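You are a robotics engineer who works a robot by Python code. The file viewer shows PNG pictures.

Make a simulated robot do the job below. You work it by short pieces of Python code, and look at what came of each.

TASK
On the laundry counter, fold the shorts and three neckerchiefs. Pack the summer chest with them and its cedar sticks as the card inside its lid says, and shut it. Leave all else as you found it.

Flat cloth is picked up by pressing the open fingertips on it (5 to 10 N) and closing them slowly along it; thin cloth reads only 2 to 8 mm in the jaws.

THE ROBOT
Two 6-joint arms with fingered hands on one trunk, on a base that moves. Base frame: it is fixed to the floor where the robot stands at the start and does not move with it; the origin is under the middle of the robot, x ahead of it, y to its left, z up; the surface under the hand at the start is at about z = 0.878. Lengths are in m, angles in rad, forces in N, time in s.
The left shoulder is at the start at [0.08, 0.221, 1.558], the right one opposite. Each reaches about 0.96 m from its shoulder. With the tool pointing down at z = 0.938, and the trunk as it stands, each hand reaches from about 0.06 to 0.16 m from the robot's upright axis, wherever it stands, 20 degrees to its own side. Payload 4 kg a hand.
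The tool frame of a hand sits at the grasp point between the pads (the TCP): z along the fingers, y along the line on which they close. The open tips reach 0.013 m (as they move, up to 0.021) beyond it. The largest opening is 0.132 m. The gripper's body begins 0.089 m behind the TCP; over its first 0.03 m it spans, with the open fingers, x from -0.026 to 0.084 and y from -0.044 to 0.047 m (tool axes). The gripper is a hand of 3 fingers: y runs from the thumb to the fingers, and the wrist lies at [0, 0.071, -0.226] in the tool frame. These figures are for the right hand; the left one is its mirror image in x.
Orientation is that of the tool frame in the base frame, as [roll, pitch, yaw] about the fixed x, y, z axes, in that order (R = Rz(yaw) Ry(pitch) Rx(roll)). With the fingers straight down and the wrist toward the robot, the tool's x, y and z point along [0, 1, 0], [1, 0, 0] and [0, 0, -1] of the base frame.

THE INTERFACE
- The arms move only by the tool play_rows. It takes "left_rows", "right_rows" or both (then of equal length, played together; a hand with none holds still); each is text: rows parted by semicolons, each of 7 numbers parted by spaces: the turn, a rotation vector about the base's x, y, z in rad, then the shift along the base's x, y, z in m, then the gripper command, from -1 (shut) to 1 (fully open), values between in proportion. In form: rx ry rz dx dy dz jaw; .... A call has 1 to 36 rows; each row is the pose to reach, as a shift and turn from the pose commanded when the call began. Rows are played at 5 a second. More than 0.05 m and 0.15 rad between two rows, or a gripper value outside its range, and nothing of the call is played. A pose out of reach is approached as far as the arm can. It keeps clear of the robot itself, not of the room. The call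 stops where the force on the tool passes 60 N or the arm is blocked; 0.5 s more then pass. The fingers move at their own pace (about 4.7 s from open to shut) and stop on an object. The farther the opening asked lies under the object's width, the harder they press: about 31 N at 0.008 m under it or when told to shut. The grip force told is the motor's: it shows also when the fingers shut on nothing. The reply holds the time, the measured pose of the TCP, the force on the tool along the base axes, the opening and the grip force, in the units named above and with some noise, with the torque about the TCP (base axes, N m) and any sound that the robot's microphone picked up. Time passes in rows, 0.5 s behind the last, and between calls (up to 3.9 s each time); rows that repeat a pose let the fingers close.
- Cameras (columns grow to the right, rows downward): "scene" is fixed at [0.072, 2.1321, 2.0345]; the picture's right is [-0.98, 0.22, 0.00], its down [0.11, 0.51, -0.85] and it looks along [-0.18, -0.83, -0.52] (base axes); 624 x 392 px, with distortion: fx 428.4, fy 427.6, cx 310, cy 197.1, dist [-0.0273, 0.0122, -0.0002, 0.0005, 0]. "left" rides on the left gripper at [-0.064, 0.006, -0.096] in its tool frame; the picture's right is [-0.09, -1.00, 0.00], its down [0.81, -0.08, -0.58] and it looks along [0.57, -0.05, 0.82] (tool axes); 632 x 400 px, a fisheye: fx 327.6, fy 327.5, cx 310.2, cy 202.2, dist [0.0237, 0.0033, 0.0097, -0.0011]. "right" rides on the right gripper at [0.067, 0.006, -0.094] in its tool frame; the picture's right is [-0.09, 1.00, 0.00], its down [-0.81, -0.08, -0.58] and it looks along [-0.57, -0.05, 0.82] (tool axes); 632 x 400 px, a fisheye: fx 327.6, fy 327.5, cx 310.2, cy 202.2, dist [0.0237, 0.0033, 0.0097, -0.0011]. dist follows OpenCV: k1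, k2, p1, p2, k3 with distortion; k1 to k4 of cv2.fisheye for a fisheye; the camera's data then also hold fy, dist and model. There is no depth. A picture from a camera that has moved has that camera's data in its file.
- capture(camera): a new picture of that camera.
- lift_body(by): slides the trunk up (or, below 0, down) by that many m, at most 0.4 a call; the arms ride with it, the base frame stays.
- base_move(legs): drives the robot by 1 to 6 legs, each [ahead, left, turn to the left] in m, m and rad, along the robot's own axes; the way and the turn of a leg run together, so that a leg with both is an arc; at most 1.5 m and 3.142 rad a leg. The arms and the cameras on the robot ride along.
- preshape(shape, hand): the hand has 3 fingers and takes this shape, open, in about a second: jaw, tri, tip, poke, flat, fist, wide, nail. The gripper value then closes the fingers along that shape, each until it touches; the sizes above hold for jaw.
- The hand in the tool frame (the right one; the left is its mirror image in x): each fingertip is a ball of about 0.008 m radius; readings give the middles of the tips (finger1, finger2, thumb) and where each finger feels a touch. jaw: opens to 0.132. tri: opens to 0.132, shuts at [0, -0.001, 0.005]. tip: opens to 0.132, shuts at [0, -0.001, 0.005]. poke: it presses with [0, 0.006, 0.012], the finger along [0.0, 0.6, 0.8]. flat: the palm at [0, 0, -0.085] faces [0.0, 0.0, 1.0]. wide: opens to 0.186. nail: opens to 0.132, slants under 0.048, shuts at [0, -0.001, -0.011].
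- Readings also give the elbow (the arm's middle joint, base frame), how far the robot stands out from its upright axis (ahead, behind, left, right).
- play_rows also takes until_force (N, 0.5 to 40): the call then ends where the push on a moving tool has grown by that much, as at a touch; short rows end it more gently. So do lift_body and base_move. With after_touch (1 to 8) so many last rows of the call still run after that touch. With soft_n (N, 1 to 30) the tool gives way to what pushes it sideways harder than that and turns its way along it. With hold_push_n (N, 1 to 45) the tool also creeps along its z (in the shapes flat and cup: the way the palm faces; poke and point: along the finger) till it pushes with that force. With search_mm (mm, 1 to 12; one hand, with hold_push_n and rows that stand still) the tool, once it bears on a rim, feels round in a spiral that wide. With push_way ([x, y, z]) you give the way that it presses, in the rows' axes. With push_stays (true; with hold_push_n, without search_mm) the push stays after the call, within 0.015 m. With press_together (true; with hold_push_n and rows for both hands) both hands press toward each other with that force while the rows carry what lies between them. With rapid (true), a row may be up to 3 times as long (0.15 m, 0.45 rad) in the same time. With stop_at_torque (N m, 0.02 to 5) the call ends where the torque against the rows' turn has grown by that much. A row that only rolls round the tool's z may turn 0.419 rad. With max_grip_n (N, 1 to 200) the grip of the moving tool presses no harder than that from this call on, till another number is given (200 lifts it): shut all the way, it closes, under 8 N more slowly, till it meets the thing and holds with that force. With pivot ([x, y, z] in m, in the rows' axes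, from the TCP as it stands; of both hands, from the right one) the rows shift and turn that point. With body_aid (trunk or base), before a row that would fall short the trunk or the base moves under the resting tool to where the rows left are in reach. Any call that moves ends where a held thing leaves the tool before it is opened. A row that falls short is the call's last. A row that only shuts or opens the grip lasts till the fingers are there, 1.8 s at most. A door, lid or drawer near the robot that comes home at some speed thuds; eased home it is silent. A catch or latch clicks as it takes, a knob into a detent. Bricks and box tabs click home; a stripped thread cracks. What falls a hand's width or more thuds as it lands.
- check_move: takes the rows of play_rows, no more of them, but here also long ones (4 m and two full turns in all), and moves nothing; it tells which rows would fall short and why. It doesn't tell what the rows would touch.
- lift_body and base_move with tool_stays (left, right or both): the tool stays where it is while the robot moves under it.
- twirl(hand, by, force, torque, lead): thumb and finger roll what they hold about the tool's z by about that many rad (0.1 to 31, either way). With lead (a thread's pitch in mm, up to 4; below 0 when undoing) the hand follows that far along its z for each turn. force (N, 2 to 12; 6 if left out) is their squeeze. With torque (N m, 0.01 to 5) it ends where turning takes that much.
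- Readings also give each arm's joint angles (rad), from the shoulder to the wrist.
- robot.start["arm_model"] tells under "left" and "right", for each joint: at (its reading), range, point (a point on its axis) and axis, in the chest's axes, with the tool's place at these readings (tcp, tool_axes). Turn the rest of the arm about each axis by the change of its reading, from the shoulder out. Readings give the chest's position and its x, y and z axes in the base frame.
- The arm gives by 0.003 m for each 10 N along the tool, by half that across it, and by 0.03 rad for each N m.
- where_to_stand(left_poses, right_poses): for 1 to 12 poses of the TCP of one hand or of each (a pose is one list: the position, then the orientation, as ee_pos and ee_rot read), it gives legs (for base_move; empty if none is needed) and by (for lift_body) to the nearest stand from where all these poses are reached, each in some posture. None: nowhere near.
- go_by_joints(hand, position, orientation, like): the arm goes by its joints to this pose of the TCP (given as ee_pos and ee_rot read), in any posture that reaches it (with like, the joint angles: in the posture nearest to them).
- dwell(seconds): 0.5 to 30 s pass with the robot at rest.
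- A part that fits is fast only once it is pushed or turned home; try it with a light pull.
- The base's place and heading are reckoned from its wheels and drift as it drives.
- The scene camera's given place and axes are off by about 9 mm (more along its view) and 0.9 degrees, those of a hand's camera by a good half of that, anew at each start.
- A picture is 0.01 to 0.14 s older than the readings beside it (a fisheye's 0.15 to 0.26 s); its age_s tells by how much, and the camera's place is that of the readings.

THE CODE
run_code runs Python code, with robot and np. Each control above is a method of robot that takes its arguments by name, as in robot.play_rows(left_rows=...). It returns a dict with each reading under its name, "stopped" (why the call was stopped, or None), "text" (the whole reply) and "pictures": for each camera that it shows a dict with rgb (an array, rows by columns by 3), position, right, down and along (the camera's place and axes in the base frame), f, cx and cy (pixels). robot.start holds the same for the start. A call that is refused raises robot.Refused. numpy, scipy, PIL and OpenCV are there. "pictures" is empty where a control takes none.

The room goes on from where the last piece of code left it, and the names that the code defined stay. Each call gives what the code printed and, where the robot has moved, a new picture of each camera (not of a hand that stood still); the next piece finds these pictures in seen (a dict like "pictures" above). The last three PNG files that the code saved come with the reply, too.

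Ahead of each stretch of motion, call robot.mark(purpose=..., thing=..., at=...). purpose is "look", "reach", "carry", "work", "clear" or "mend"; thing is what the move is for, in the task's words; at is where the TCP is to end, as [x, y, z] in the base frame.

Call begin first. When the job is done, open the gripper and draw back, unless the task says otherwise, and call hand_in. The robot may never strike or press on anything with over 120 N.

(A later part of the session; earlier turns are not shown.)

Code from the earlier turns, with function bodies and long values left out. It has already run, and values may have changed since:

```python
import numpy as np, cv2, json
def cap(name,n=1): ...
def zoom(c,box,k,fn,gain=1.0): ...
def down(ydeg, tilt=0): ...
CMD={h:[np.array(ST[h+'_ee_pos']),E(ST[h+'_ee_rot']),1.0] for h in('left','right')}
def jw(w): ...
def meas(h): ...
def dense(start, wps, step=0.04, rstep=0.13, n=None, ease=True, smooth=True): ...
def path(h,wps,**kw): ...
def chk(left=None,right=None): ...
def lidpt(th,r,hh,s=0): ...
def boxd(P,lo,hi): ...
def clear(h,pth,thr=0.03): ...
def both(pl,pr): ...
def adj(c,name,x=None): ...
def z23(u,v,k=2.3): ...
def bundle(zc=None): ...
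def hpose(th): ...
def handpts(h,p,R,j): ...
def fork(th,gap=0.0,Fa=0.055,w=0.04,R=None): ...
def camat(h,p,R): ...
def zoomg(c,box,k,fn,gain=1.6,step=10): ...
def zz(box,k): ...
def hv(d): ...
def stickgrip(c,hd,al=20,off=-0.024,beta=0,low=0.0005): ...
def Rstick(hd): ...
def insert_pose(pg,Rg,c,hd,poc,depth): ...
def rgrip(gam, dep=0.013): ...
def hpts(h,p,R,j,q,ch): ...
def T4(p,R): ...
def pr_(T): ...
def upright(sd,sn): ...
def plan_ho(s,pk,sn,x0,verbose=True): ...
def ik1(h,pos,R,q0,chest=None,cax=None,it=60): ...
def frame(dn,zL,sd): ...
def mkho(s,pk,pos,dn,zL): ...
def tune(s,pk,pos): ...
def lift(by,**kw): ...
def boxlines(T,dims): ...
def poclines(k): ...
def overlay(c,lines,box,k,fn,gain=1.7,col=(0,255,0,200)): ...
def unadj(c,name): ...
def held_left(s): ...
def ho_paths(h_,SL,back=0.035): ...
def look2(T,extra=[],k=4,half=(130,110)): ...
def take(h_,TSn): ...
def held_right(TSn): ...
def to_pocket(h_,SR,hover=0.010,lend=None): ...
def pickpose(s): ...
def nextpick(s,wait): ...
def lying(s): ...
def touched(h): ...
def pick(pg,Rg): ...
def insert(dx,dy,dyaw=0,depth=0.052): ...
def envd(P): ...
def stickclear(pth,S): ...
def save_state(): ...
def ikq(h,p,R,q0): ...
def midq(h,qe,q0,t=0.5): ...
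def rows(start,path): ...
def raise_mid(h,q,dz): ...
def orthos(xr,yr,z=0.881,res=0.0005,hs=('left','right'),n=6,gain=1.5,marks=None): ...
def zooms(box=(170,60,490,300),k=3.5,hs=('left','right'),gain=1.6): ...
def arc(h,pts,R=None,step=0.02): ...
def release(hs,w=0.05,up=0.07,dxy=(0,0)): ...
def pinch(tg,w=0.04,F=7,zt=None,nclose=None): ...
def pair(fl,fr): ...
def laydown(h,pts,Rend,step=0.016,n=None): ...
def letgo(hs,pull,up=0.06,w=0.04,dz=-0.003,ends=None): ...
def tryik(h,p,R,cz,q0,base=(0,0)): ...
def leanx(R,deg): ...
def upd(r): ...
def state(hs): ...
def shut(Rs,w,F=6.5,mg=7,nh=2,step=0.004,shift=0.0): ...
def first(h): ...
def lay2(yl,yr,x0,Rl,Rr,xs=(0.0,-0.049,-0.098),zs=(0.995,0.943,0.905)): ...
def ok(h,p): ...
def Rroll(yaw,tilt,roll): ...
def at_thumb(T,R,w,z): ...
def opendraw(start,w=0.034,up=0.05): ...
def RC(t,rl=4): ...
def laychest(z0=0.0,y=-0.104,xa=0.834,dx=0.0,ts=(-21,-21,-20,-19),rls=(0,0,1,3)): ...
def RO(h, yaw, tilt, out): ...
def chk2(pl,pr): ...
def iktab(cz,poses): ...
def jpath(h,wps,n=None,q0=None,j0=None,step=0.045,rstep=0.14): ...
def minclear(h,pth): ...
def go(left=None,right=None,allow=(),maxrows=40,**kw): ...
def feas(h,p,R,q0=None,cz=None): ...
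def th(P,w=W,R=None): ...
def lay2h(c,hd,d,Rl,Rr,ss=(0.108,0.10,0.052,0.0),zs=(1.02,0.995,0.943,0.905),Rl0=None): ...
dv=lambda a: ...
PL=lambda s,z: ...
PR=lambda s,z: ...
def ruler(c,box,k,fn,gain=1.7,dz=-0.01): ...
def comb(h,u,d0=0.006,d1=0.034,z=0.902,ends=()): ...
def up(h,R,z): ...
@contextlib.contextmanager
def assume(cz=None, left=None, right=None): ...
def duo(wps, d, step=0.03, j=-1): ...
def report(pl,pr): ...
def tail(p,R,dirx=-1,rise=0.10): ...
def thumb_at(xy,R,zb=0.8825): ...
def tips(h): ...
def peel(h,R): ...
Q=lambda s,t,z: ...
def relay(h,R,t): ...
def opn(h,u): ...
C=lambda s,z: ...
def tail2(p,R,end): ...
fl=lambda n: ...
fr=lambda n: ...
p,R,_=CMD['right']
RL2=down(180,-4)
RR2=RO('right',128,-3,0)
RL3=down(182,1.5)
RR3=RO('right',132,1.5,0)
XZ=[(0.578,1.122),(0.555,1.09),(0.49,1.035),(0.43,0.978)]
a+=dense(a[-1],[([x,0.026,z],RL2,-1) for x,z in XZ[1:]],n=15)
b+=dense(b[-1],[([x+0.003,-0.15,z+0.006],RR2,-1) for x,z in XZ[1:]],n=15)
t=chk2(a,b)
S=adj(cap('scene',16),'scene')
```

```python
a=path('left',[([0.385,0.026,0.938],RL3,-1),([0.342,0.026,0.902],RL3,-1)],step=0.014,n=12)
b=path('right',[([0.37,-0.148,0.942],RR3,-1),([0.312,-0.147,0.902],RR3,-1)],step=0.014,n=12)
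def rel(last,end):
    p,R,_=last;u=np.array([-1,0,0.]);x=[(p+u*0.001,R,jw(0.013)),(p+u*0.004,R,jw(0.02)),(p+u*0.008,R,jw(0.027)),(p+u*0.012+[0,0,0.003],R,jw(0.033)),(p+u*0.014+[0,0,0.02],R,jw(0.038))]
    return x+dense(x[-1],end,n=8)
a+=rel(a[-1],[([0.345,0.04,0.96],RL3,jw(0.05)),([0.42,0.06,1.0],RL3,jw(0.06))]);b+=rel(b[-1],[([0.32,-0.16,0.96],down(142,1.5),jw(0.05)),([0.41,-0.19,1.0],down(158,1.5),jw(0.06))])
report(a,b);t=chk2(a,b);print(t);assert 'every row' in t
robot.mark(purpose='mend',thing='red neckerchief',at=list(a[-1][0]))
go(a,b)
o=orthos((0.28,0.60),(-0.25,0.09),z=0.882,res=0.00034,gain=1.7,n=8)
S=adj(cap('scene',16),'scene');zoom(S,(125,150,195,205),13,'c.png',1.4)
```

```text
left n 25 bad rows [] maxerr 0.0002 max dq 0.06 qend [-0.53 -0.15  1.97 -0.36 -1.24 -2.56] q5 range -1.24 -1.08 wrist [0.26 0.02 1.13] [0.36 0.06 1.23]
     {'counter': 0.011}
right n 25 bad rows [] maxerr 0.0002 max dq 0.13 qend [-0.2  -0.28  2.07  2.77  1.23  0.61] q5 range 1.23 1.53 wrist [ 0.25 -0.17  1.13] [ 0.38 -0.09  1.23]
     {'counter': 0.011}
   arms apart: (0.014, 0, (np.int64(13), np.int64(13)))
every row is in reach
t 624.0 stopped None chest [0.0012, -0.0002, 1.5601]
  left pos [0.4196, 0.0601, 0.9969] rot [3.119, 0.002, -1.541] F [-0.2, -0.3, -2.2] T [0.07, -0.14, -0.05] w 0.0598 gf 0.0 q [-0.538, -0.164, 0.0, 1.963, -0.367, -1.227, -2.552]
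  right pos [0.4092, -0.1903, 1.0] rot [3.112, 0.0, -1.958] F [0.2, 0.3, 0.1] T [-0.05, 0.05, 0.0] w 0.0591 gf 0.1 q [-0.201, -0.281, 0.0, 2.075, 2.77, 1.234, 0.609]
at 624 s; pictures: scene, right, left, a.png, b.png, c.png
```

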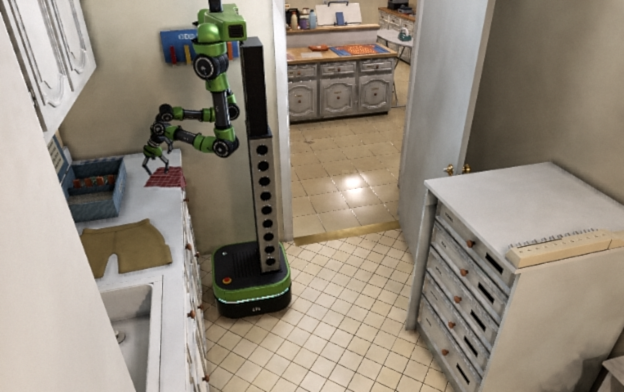

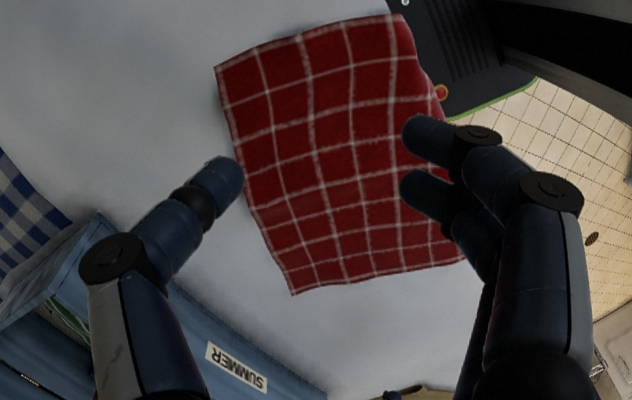

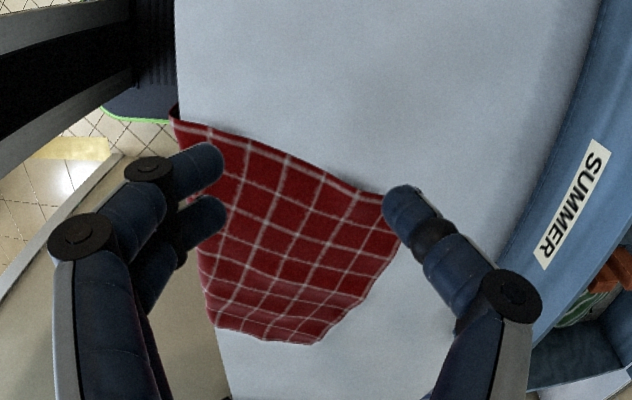

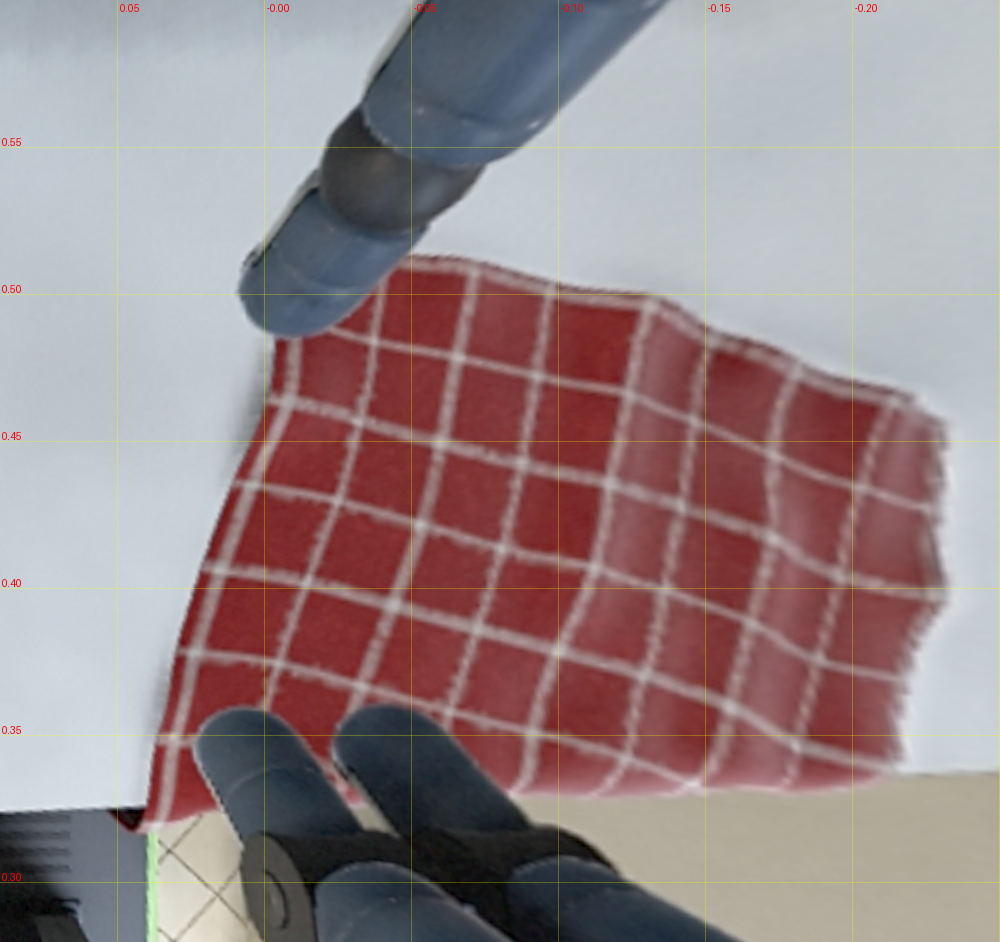

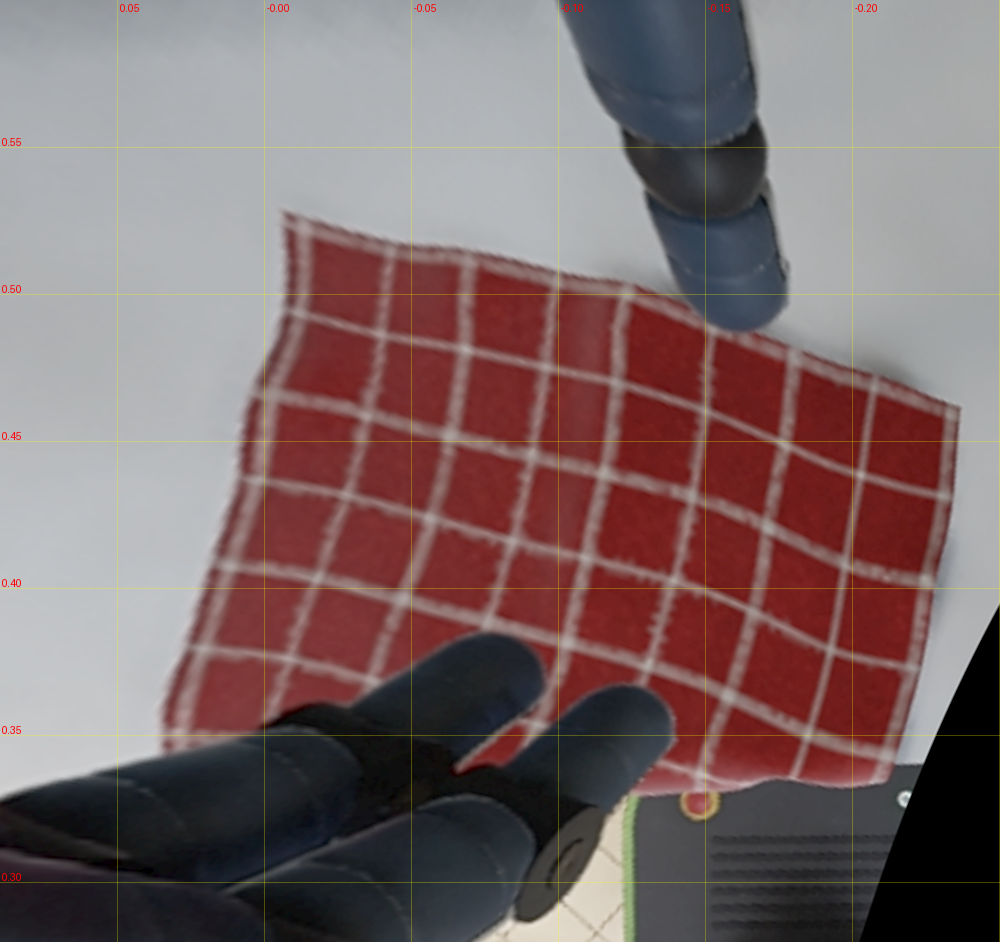

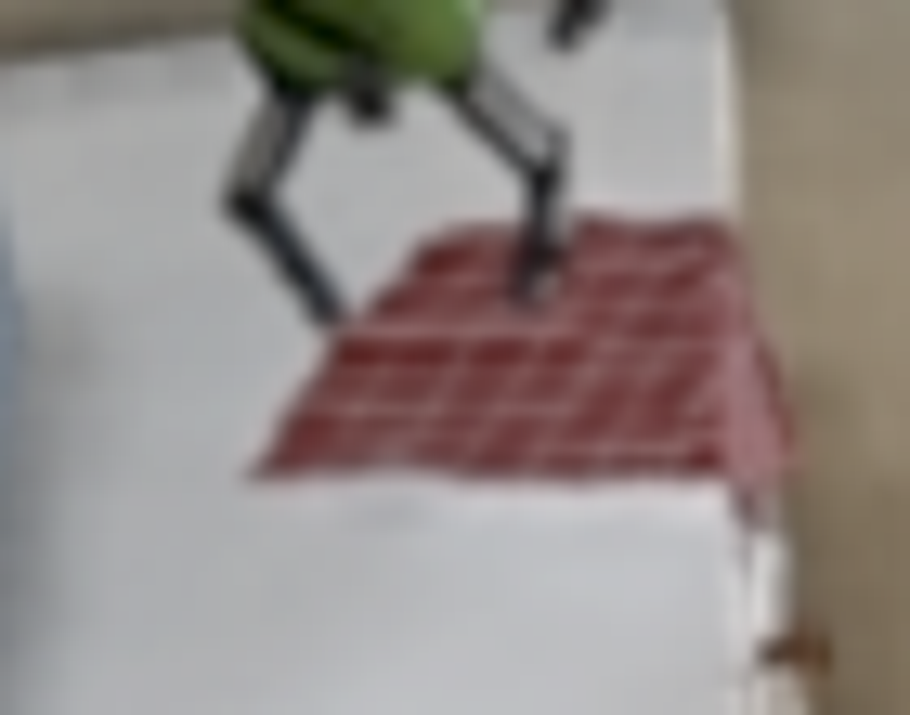

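```python
RLa,RRa=down(167,1.2),down(160,1.2);RLb,RRb=down(178,1.2),down(169,1.2)
a=path('left',[([0.455,-0.02,0.93],RLa,jw(0.06)),([0.458,-0.03,0.8935],RLa,jw(0.06))],n=7)
b=path('right',[([0.41,-0.193,0.93],RRa,jw(0.06)),([0.411,-0.196,0.8935],RRa,jw(0.06))],n=7)
report(a,b)
robot.mark(purpose='mend',thing='red neckerchief',at=[0.548,0.035,0.892])
go(a,b)
a,b=duo([([0.5395,-0.053,0.8935],175,RLb,RRb)],0.176,step=0.013,j=jw(0.06));a=[CMD['left']]*2+a;b=[CMD['right']]*2+b
report(a,b)
go(a,b,hold_push_n=3)
o=orthos((0.31,0.63),(-0.21,0.11),z=0.881,res=0.00034,gain=1.7,n=8)
S=adj(cap('scene',16),'scene');zoom(S,(115,150,195,210),12,'c.png',1.4)
```

```text
left n 7 bad rows [] maxerr 0.0000 max dq 0.10 qend [-0.64  0.05  1.44 -0.33 -0.88 -2.59] q5 range -1.22 -0.88 wrist [ 0.36 -0.02  1.12] [0.39 0.05 1.22]
     {'counter': 0.003}
right n 7 bad rows [] maxerr 0.0001 max dq 0.06 qend [-0.17 -0.27  1.75  2.74  0.92  0.68] q5 range 0.92 1.21 wrist [ 0.35 -0.17  1.12] [ 0.35 -0.17  1.22]
     {'counter': 0.003}
   arms apart: (0.06, 6, (np.int64(13), np.int64(13)))
t 625.9 stopped None chest [0.0003, 0.0002, 1.5602]
  left pos [0.4579, -0.0298, 0.8926] rot [3.131, 0.002, -1.803] F [-0.3, 1.6, 3.4] T [0.07, -0.29, 0.0] w 0.0596 gf 0.0 q [-0.648, 0.04, 0.0, 1.442, -0.346, -0.869, -2.585]
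  right pos [0.4103, -0.1958, 0.8936] rot [3.119, -0.002, -1.923] F [0.2, 0.2, 1.8] T [-0.11, 0.02, -0.02] w 0.0593 gf 0.1 q [-0.176, -0.272, 0.0, 1.756, 2.733, 0.918, 0.684]
left n 14 bad rows [] maxerr 0.0001 max dq 0.02 qend [-0.43  0.19  1.26 -0.33 -0.84 -2.61] q5 range -0.88 -0.84 wrist [ 0.39 -0.02  1.12] [0.48 0.04 1.12]
     {'counter': 0.003, 'chest': 0.009}
right n 14 bad rows [] maxerr 0.0002 max dq 0.04 qend [-0.23  0.06  1.42  2.8   0.88  0.56] q5 range 0.88 0.92 wrist [ 0.35 -0.17  1.12] [ 0.47 -0.13  1.12]
     {'counter': 0.003}
   arms apart: (0.06, 0, (np.int64(13), np.int64(13)))
t 629.3 stopped None chest [0.0002, -0.0005, 1.5601]
  left pos [0.5464, 0.0336, 0.8927] rot [3.128, 0.0, -1.613] F [-2.4, -1.3, 2.1] T [0.05, -0.43, -0.09] w 0.06 gf 0.0 q [-0.433, 0.178, 0.0, 1.272, -0.33, -0.831, -2.608]
  right pos [0.5314, -0.1409, 0.8934] rot [3.124, -0.002, -1.764] F [-0.8, -0.7, 5.1] T [-0.1, -0.18, -0.04] w 0.06 gf 0.1 q [-0.237, 0.058, 0.0, 1.426, 2.793, 0.881, 0.569]
at 629 s; pictures: scene, right, left, a.png, b.png, c.png
```

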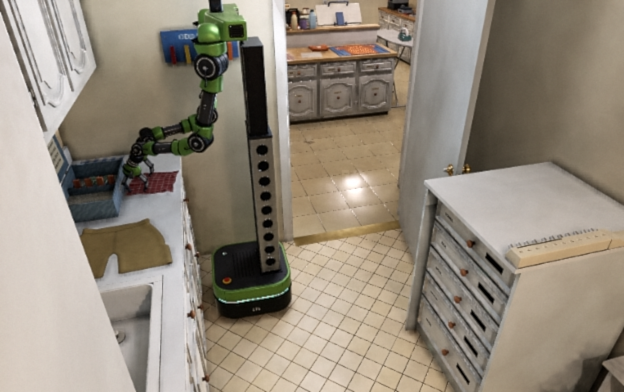

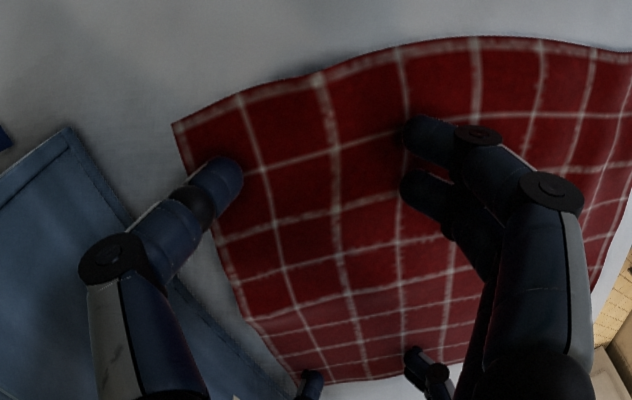

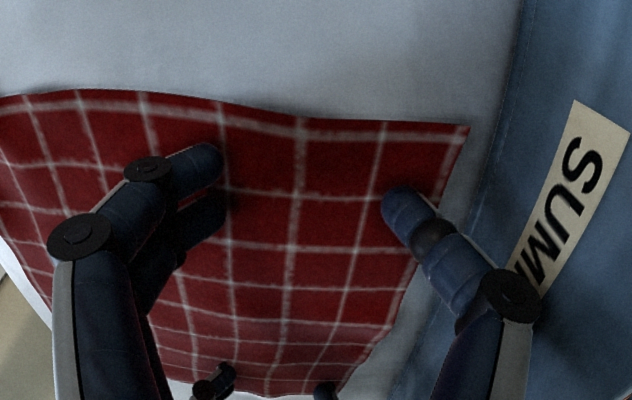

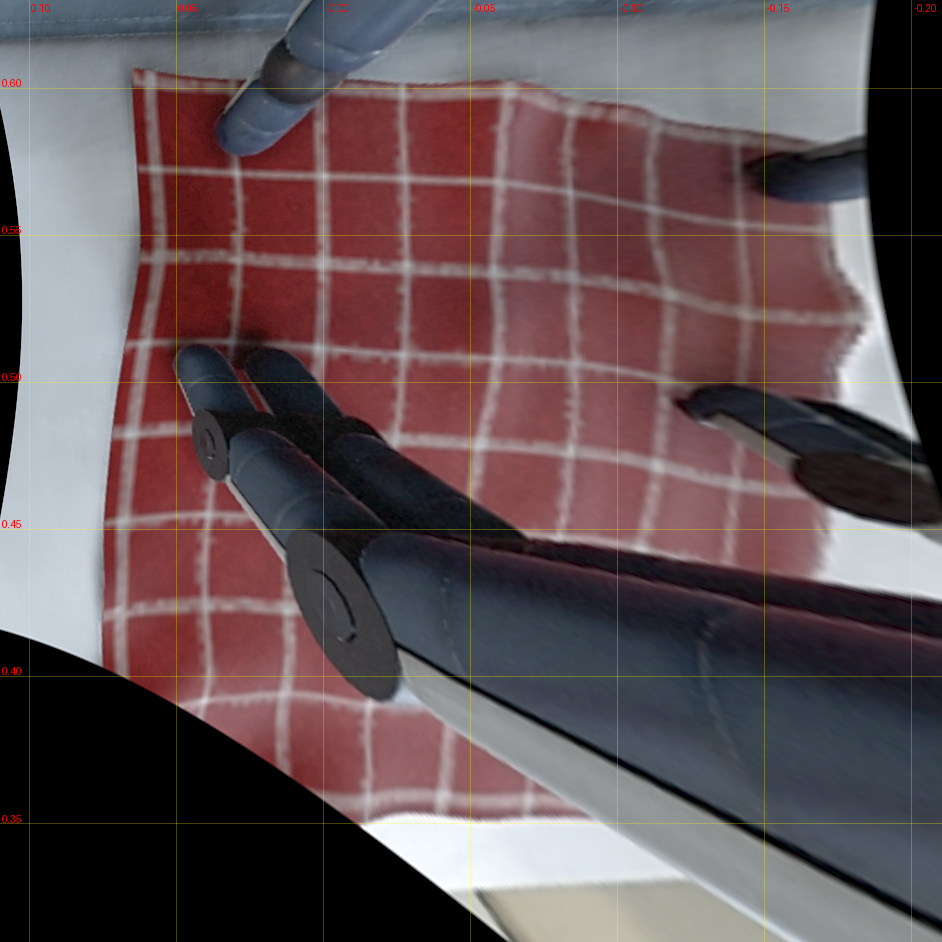

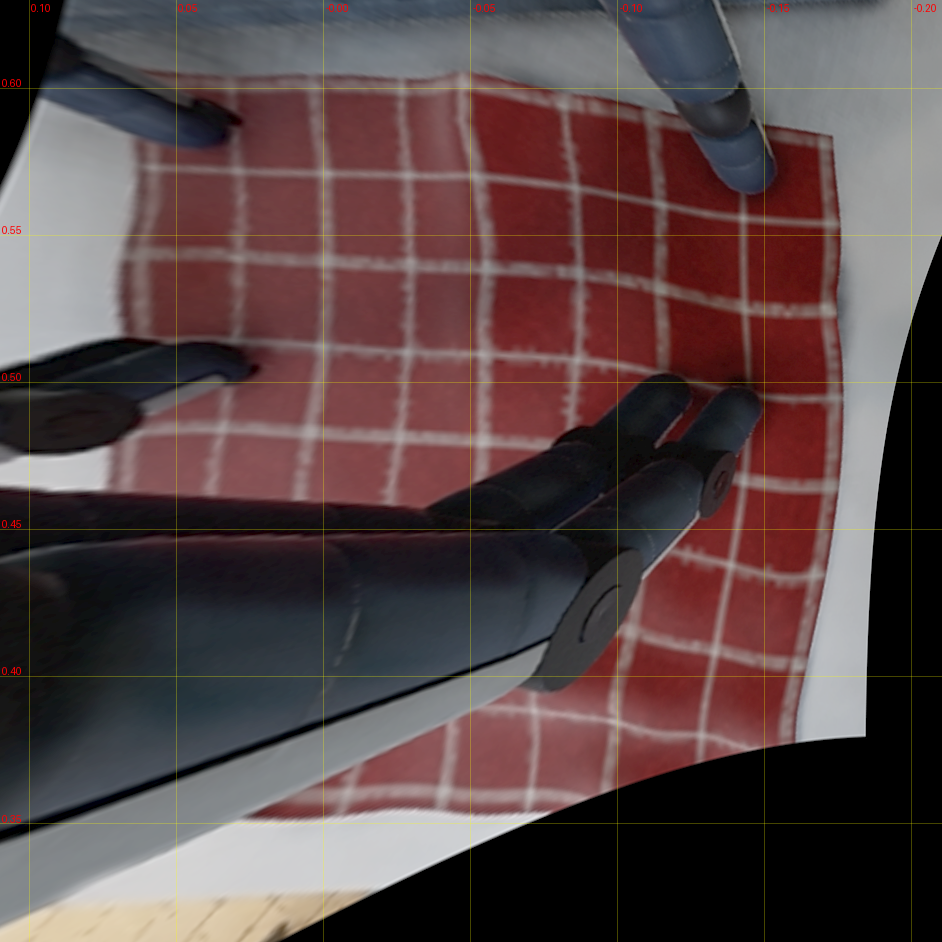

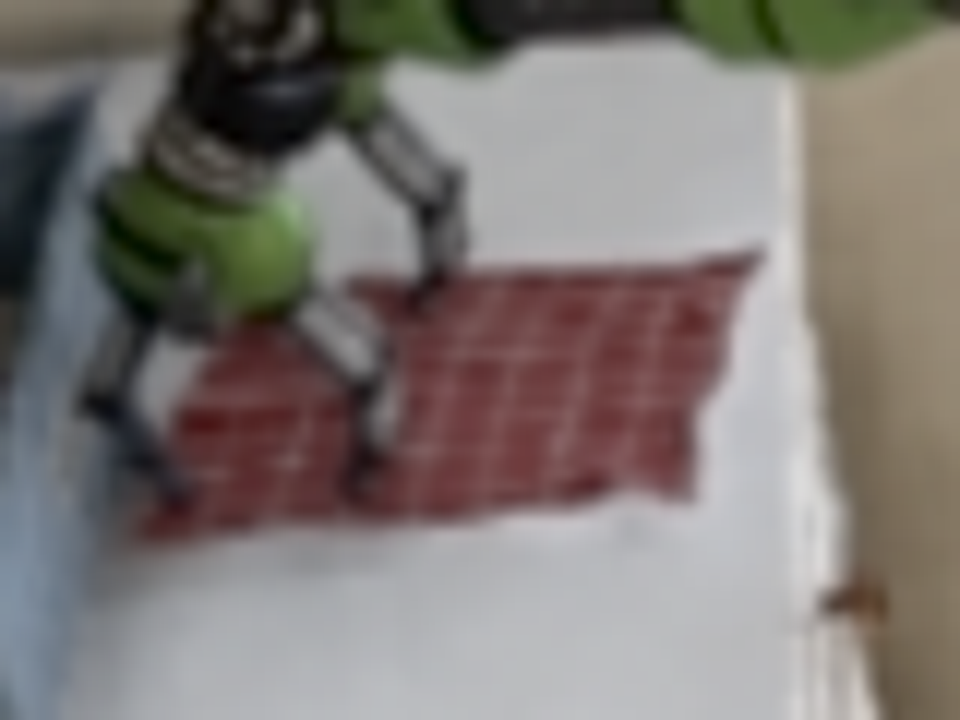

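```python
w=0.04;RL,RR=down(177,1.5),down(170,1.5)
gl=np.array([0.4835,0.0485,0]);gr=np.array([0.4665,-0.1515,0])
def hop(h,g,R,w,n=7,z=0.8975,zz=0.918):
    p,R0,j=CMD[h];return path(h,[(np.r_[p[:2]*0.9+g[:2]*0.1,zz],R0,(j+jw(w))/2),(np.r_[p[:2]*0.1+g[:2]*0.9,zz],R,jw(w)),(np.r_[g[:2],z],R,jw(w))],n=n)
a,b=hop('left',gl,RL,w,z=0.899),hop('right',gr,RR,w,z=0.899)
robot.mark(purpose='reach',thing='red neckerchief',at=list(a[-1][0]))
go(a,b)
o=orthos((0.31,0.63),(-0.21,0.11),z=0.881,res=0.00034,gain=1.7,n=8,marks=[meas('left')[0],meas('right')[0]])
```

```text
t 631.2 stopped None chest [0.0012, -0.0002, 1.5601]
  left pos [0.4837, 0.0498, 0.8968] rot [3.112, 0.002, -1.62] F [0.6, 0.1, -2.3] T [0.01, -0.03, -0.05] w 0.0391 gf 0.1 q [-0.461, 0.005, 0.0, 1.499, -0.323, -0.904, -2.609]
  right pos [0.4658, -0.1516, 0.8979] rot [3.108, 0.003, -1.744] F [0.3, 0.5, 0.3] T [-0.09, 0.05, 0.0] w 0.0391 gf 0.1 q [-0.243, -0.12, 0.0, 1.635, 2.824, 0.915, 0.532]
at 631 s; pictures: scene, right, left, a.png, b.png
```

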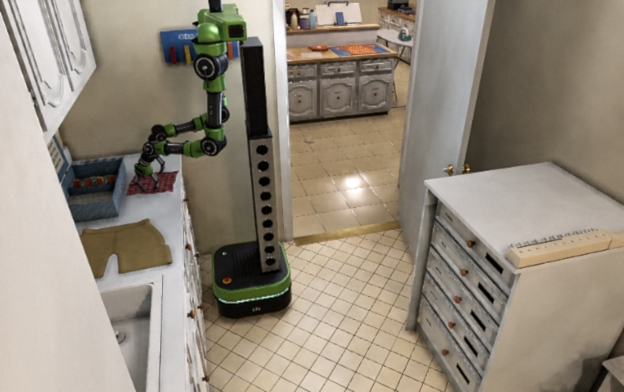

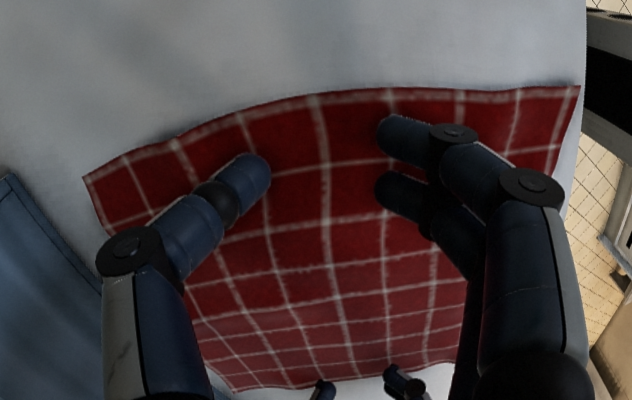

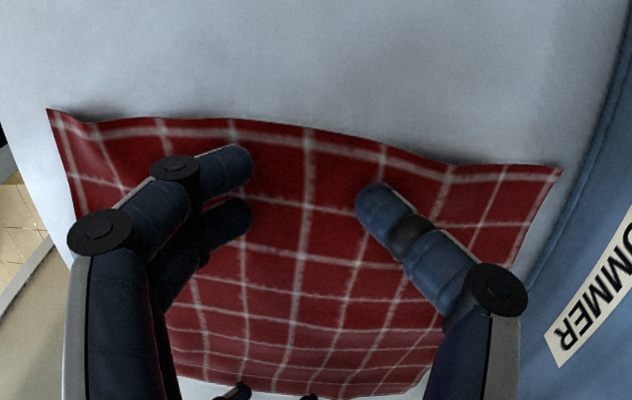

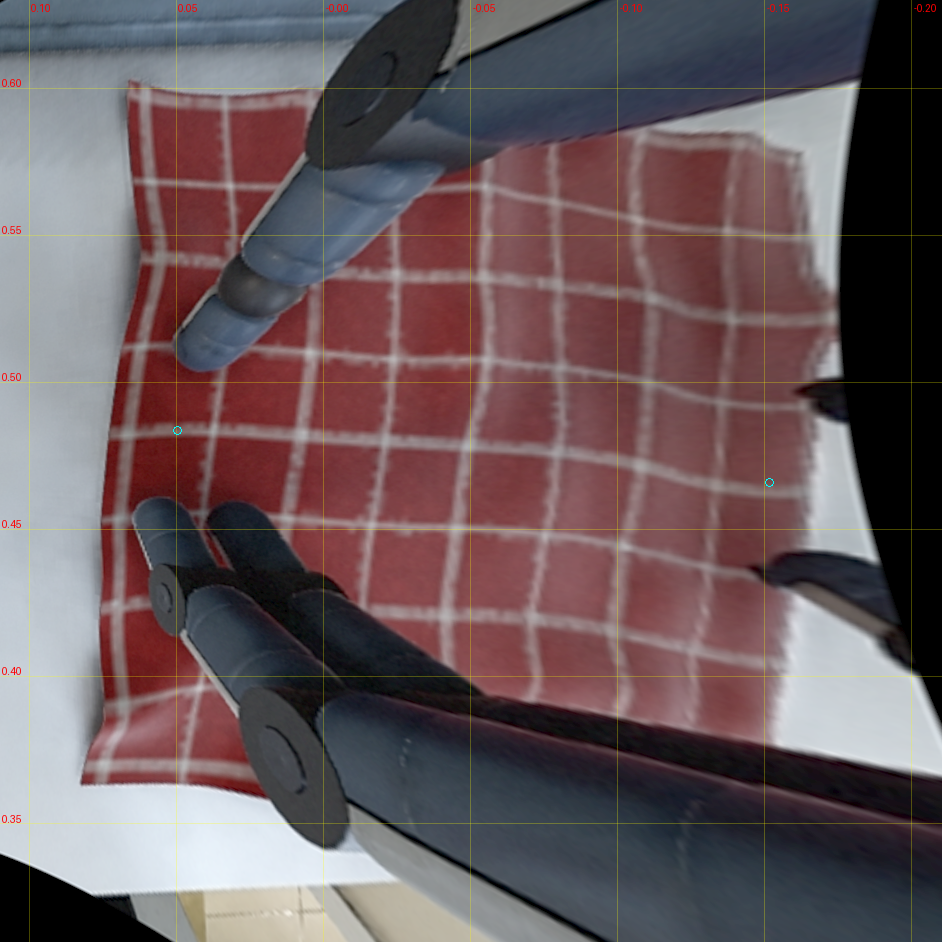

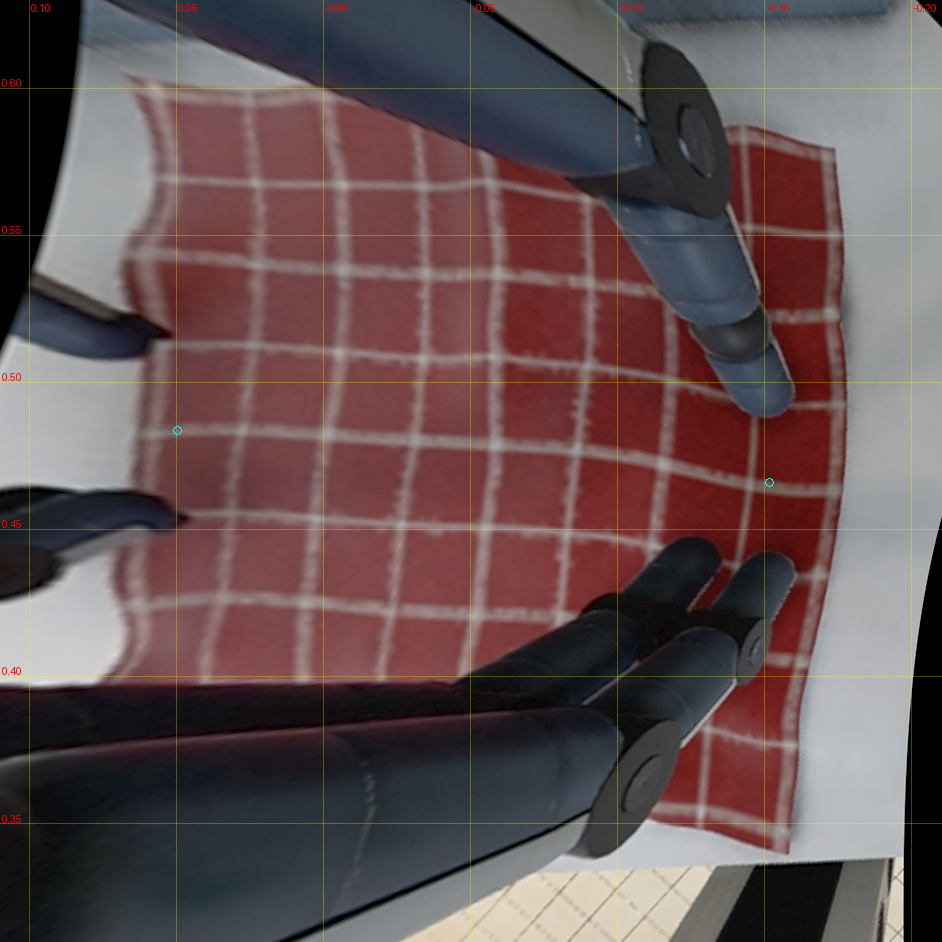

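```python
gr=gr+[-0.002,0,0]
go(path('left',[(gl+[0,0,0.895],RL,jw(w))],n=1),path('right',[(gr+[0,0,0.894],RR,jw(w))],n=1),show=False)
r=shut({'left':RL,'right':RR},w,F=6.0,mg=7,nh=2);assert not r['stopped']
robot.mark(purpose='work',thing='red neckerchief',at=[0.54,0.04,1.02])
a,b=first('left'),first('right');D=np.linalg.norm((CMD['left'][0]-CMD['right'][0])[:2])-0.001;print(D)
cc=(CMD['left'][0]+CMD['right'][0])/2*[1,1,0]
RLh,RRh=down(177,-12),down(171,-12)
with assume(None,a,b):
    a2,b2=duo([(cc+[0.004,0,0.96],175,RL,RR),(cc+[0.03,-0.003,1.015],175,down(177,-5),down(170,-5)),(cc+[0.07,-0.006,1.022],175,RLh,RRh)],D,step=0.018)
a+=a2;b+=b2;report(a,b)
go(a,b,max_grip_n=22,allow=('counter',))
o=zooms((100,0,560,400),2.2)
S=adj(cap('scene',16),'scene');zoom(S,(110,135,180,200),13,'c.png',1.4)
```

```text
stopped: None
  left z [0.4837, 0.0496, 0.8901] F [-0.1, 0.6, 6.6] w 0.0122 gf 7.2 [[-0.0128, 0.0096, 0.0035], [0.0117, 0.008, 0.0027], [0.0, -0.0092, 0.0008]] {'left_mean force': [0.33, -0.03, 5.28], 'left_touch': [None, None, [0.0009, -0.0091, 0.0115]]}
  right z [0.4638, -0.1511, 0.891] F [0.9, 0.1, 5.4] w 0.0083 gf 6.6 [[0.012, 0.0088, 0.0037], [-0.0118, 0.0086, 0.0044], [0.0006, -0.0096, 0.0018]] {'right_mean force': [0.31, 0.3, 5.29], 'right_touch': [None, None, [0.0023, -0.0095, 0.0132]]}
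0.20068415902098016
left n 13 bad rows [] maxerr 0.0002 max dq 0.06 qend [-0.45  0.05  1.75 -0.37 -0.97 -2.67] q5 range -1.11 -0.89 wrist [0.42 0.05 1.12] [0.44 0.05 1.23]
     {'counter': 0.0}
right n 13 bad rows [] maxerr 0.0002 max dq 0.06 qend [-0.24 -0.07  1.88  2.77  0.98  0.46] q5 range 0.9 1.12 wrist [ 0.4  -0.14  1.12] [ 0.42 -0.14  1.23]
     {'counter': 0.001}
   arms apart: (0.084, 12, (np.int64(13), np.int64(13)))
t 640.7 stopped None chest [0.0012, -0.0002, 1.5601]
  left pos [0.5519, 0.0433, 1.0183] rot [-2.936, -0.003, -1.622] F [-0.4, 0.1, -2.3] T [-0.01, -0.28, -0.06] w 0.0067 gf 21.9 q [-0.447, 0.04, 0.0, 1.752, -0.377, -0.962, -2.663]
  right pos [0.5353, -0.1572, 1.0199] rot [-2.929, 0.002, -1.724] F [-0.1, 0.3, 0.3] T [-0.05, 0.0, -0.01] w 0.0044 gf 22.6 q [-0.236, -0.082, 0.0, 1.887, 2.768, 0.963, 0.466]
at 642 s; pictures: scene, right, left, a.png, b.png, c.png
```

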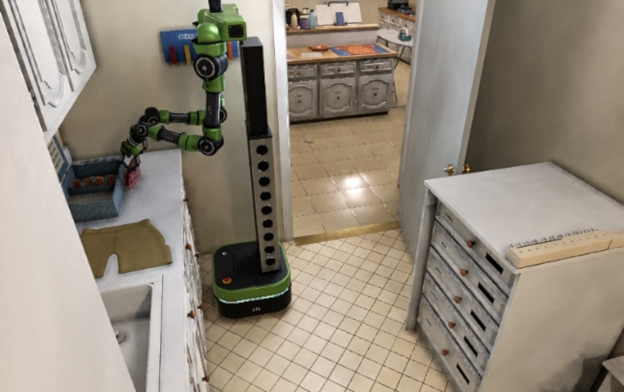

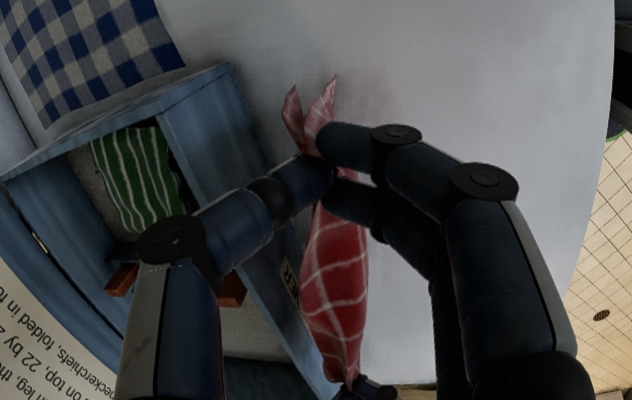

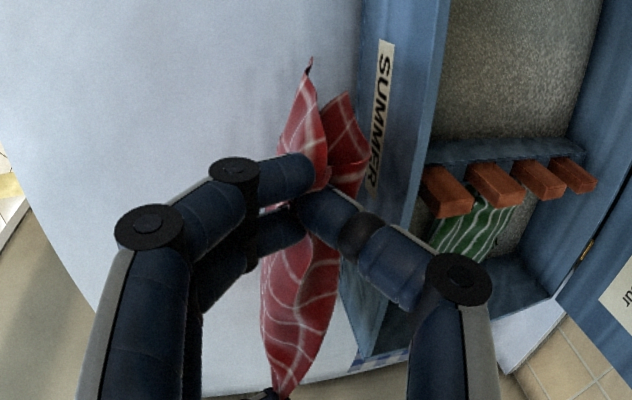

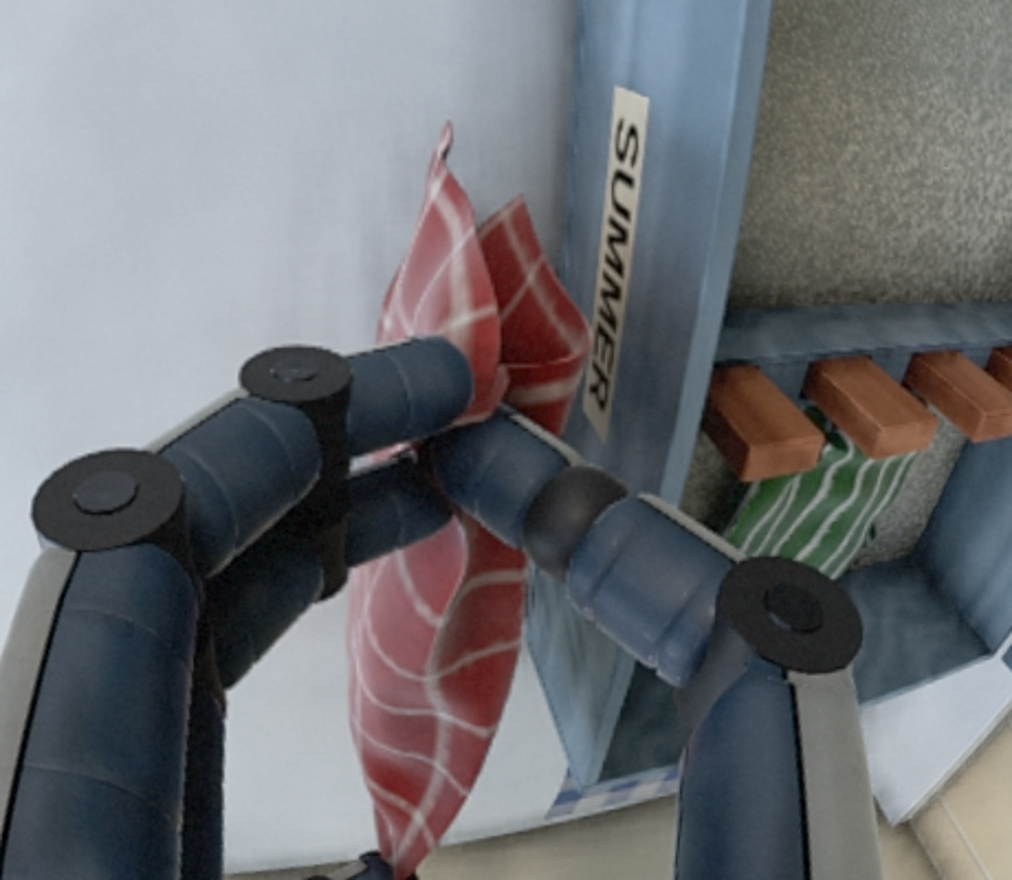

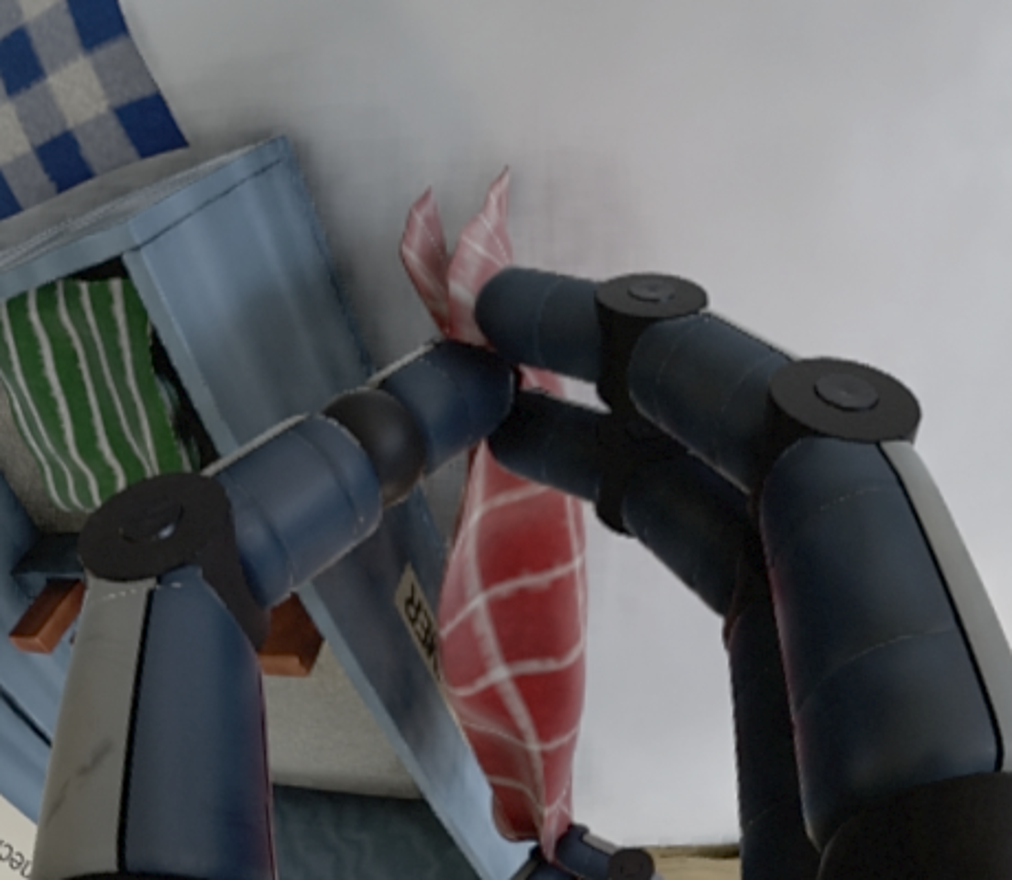

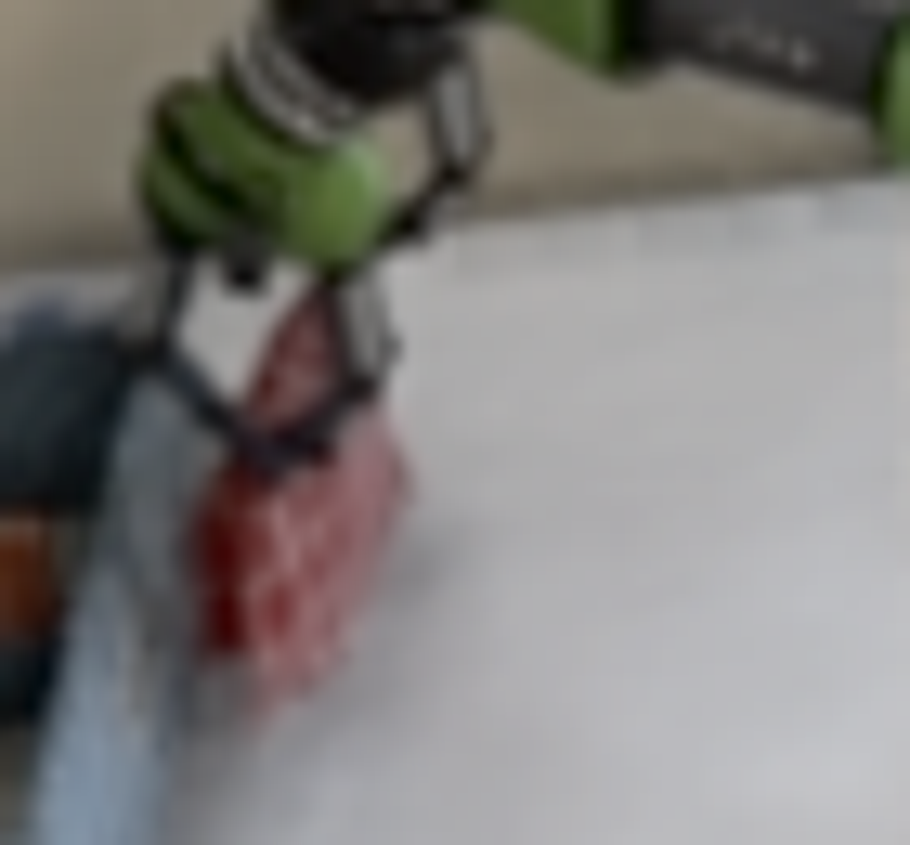

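```python
c1=(CMD['left'][0]+CMD['right'][0])/2;ud=np.array([np.cos(np.radians(175)),np.sin(np.radians(175)),0])
C=lambda s,z:np.r_[(c1+ud*s)[:2],z]
a,b=duo([(C(0.018,1.0),175,RLh,RRh),(C(0.06,0.966),175,RLh,RRh),(C(0.10,0.932),175,down(177,-6),down(170,-6)),(C(0.128,0.904),175,down(177,-2),down(169,-2))],0.203,step=0.014)
report(a,b);robot.mark(purpose='work',thing='red neckerchief',at=list(a[-1][0]))
go(a,b)
o=orthos((0.36,0.60),(-0.21,0.11),z=0.882,res=0.00032,gain=1.7,n=8)
```

```text
left n 14 bad rows [] maxerr 0.0002 max dq 0.03 qend [-0.54 -0.17  1.69 -0.42 -0.89 -2.49] q5 range -0.96 -0.86 wrist [0.35 0.05 1.13] [0.43 0.06 1.22]
     {'counter': 0.013}
right n 14 bad rows [] maxerr 0.0002 max dq 0.03 qend [-0.34 -0.29  1.79  2.69  0.89  0.71] q5 range 0.85 0.97 wrist [ 0.33 -0.14  1.13] [ 0.42 -0.13  1.22]
     {'counter': 0.013}
   arms apart: (0.085, 0, (np.int64(13), np.int64(13)))
t 645.1 stopped None chest [0.0007, -0.0001, 1.5601]
  left pos [0.4246, 0.0562, 0.9003] rot [-3.108, -0.005, -1.62] F [1.1, -0.8, -1.4] T [0.14, 0.03, -0.03] w 0.0067 gf 22.1 q [-0.539, -0.176, 0.0, 1.681, -0.415, -0.878, -2.485]
  right pos [0.4074, -0.147, 0.9018] rot [-3.108, 0.002, -1.766] F [0.5, 0.5, 0.5] T [-0.09, 0.1, -0.01] w 0.0044 gf 22.1 q [-0.34, -0.295, 0.0, 1.785, 2.69, 0.885, 0.716]
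at 645 s; pictures: scene, right, left, a.png, b.png
```

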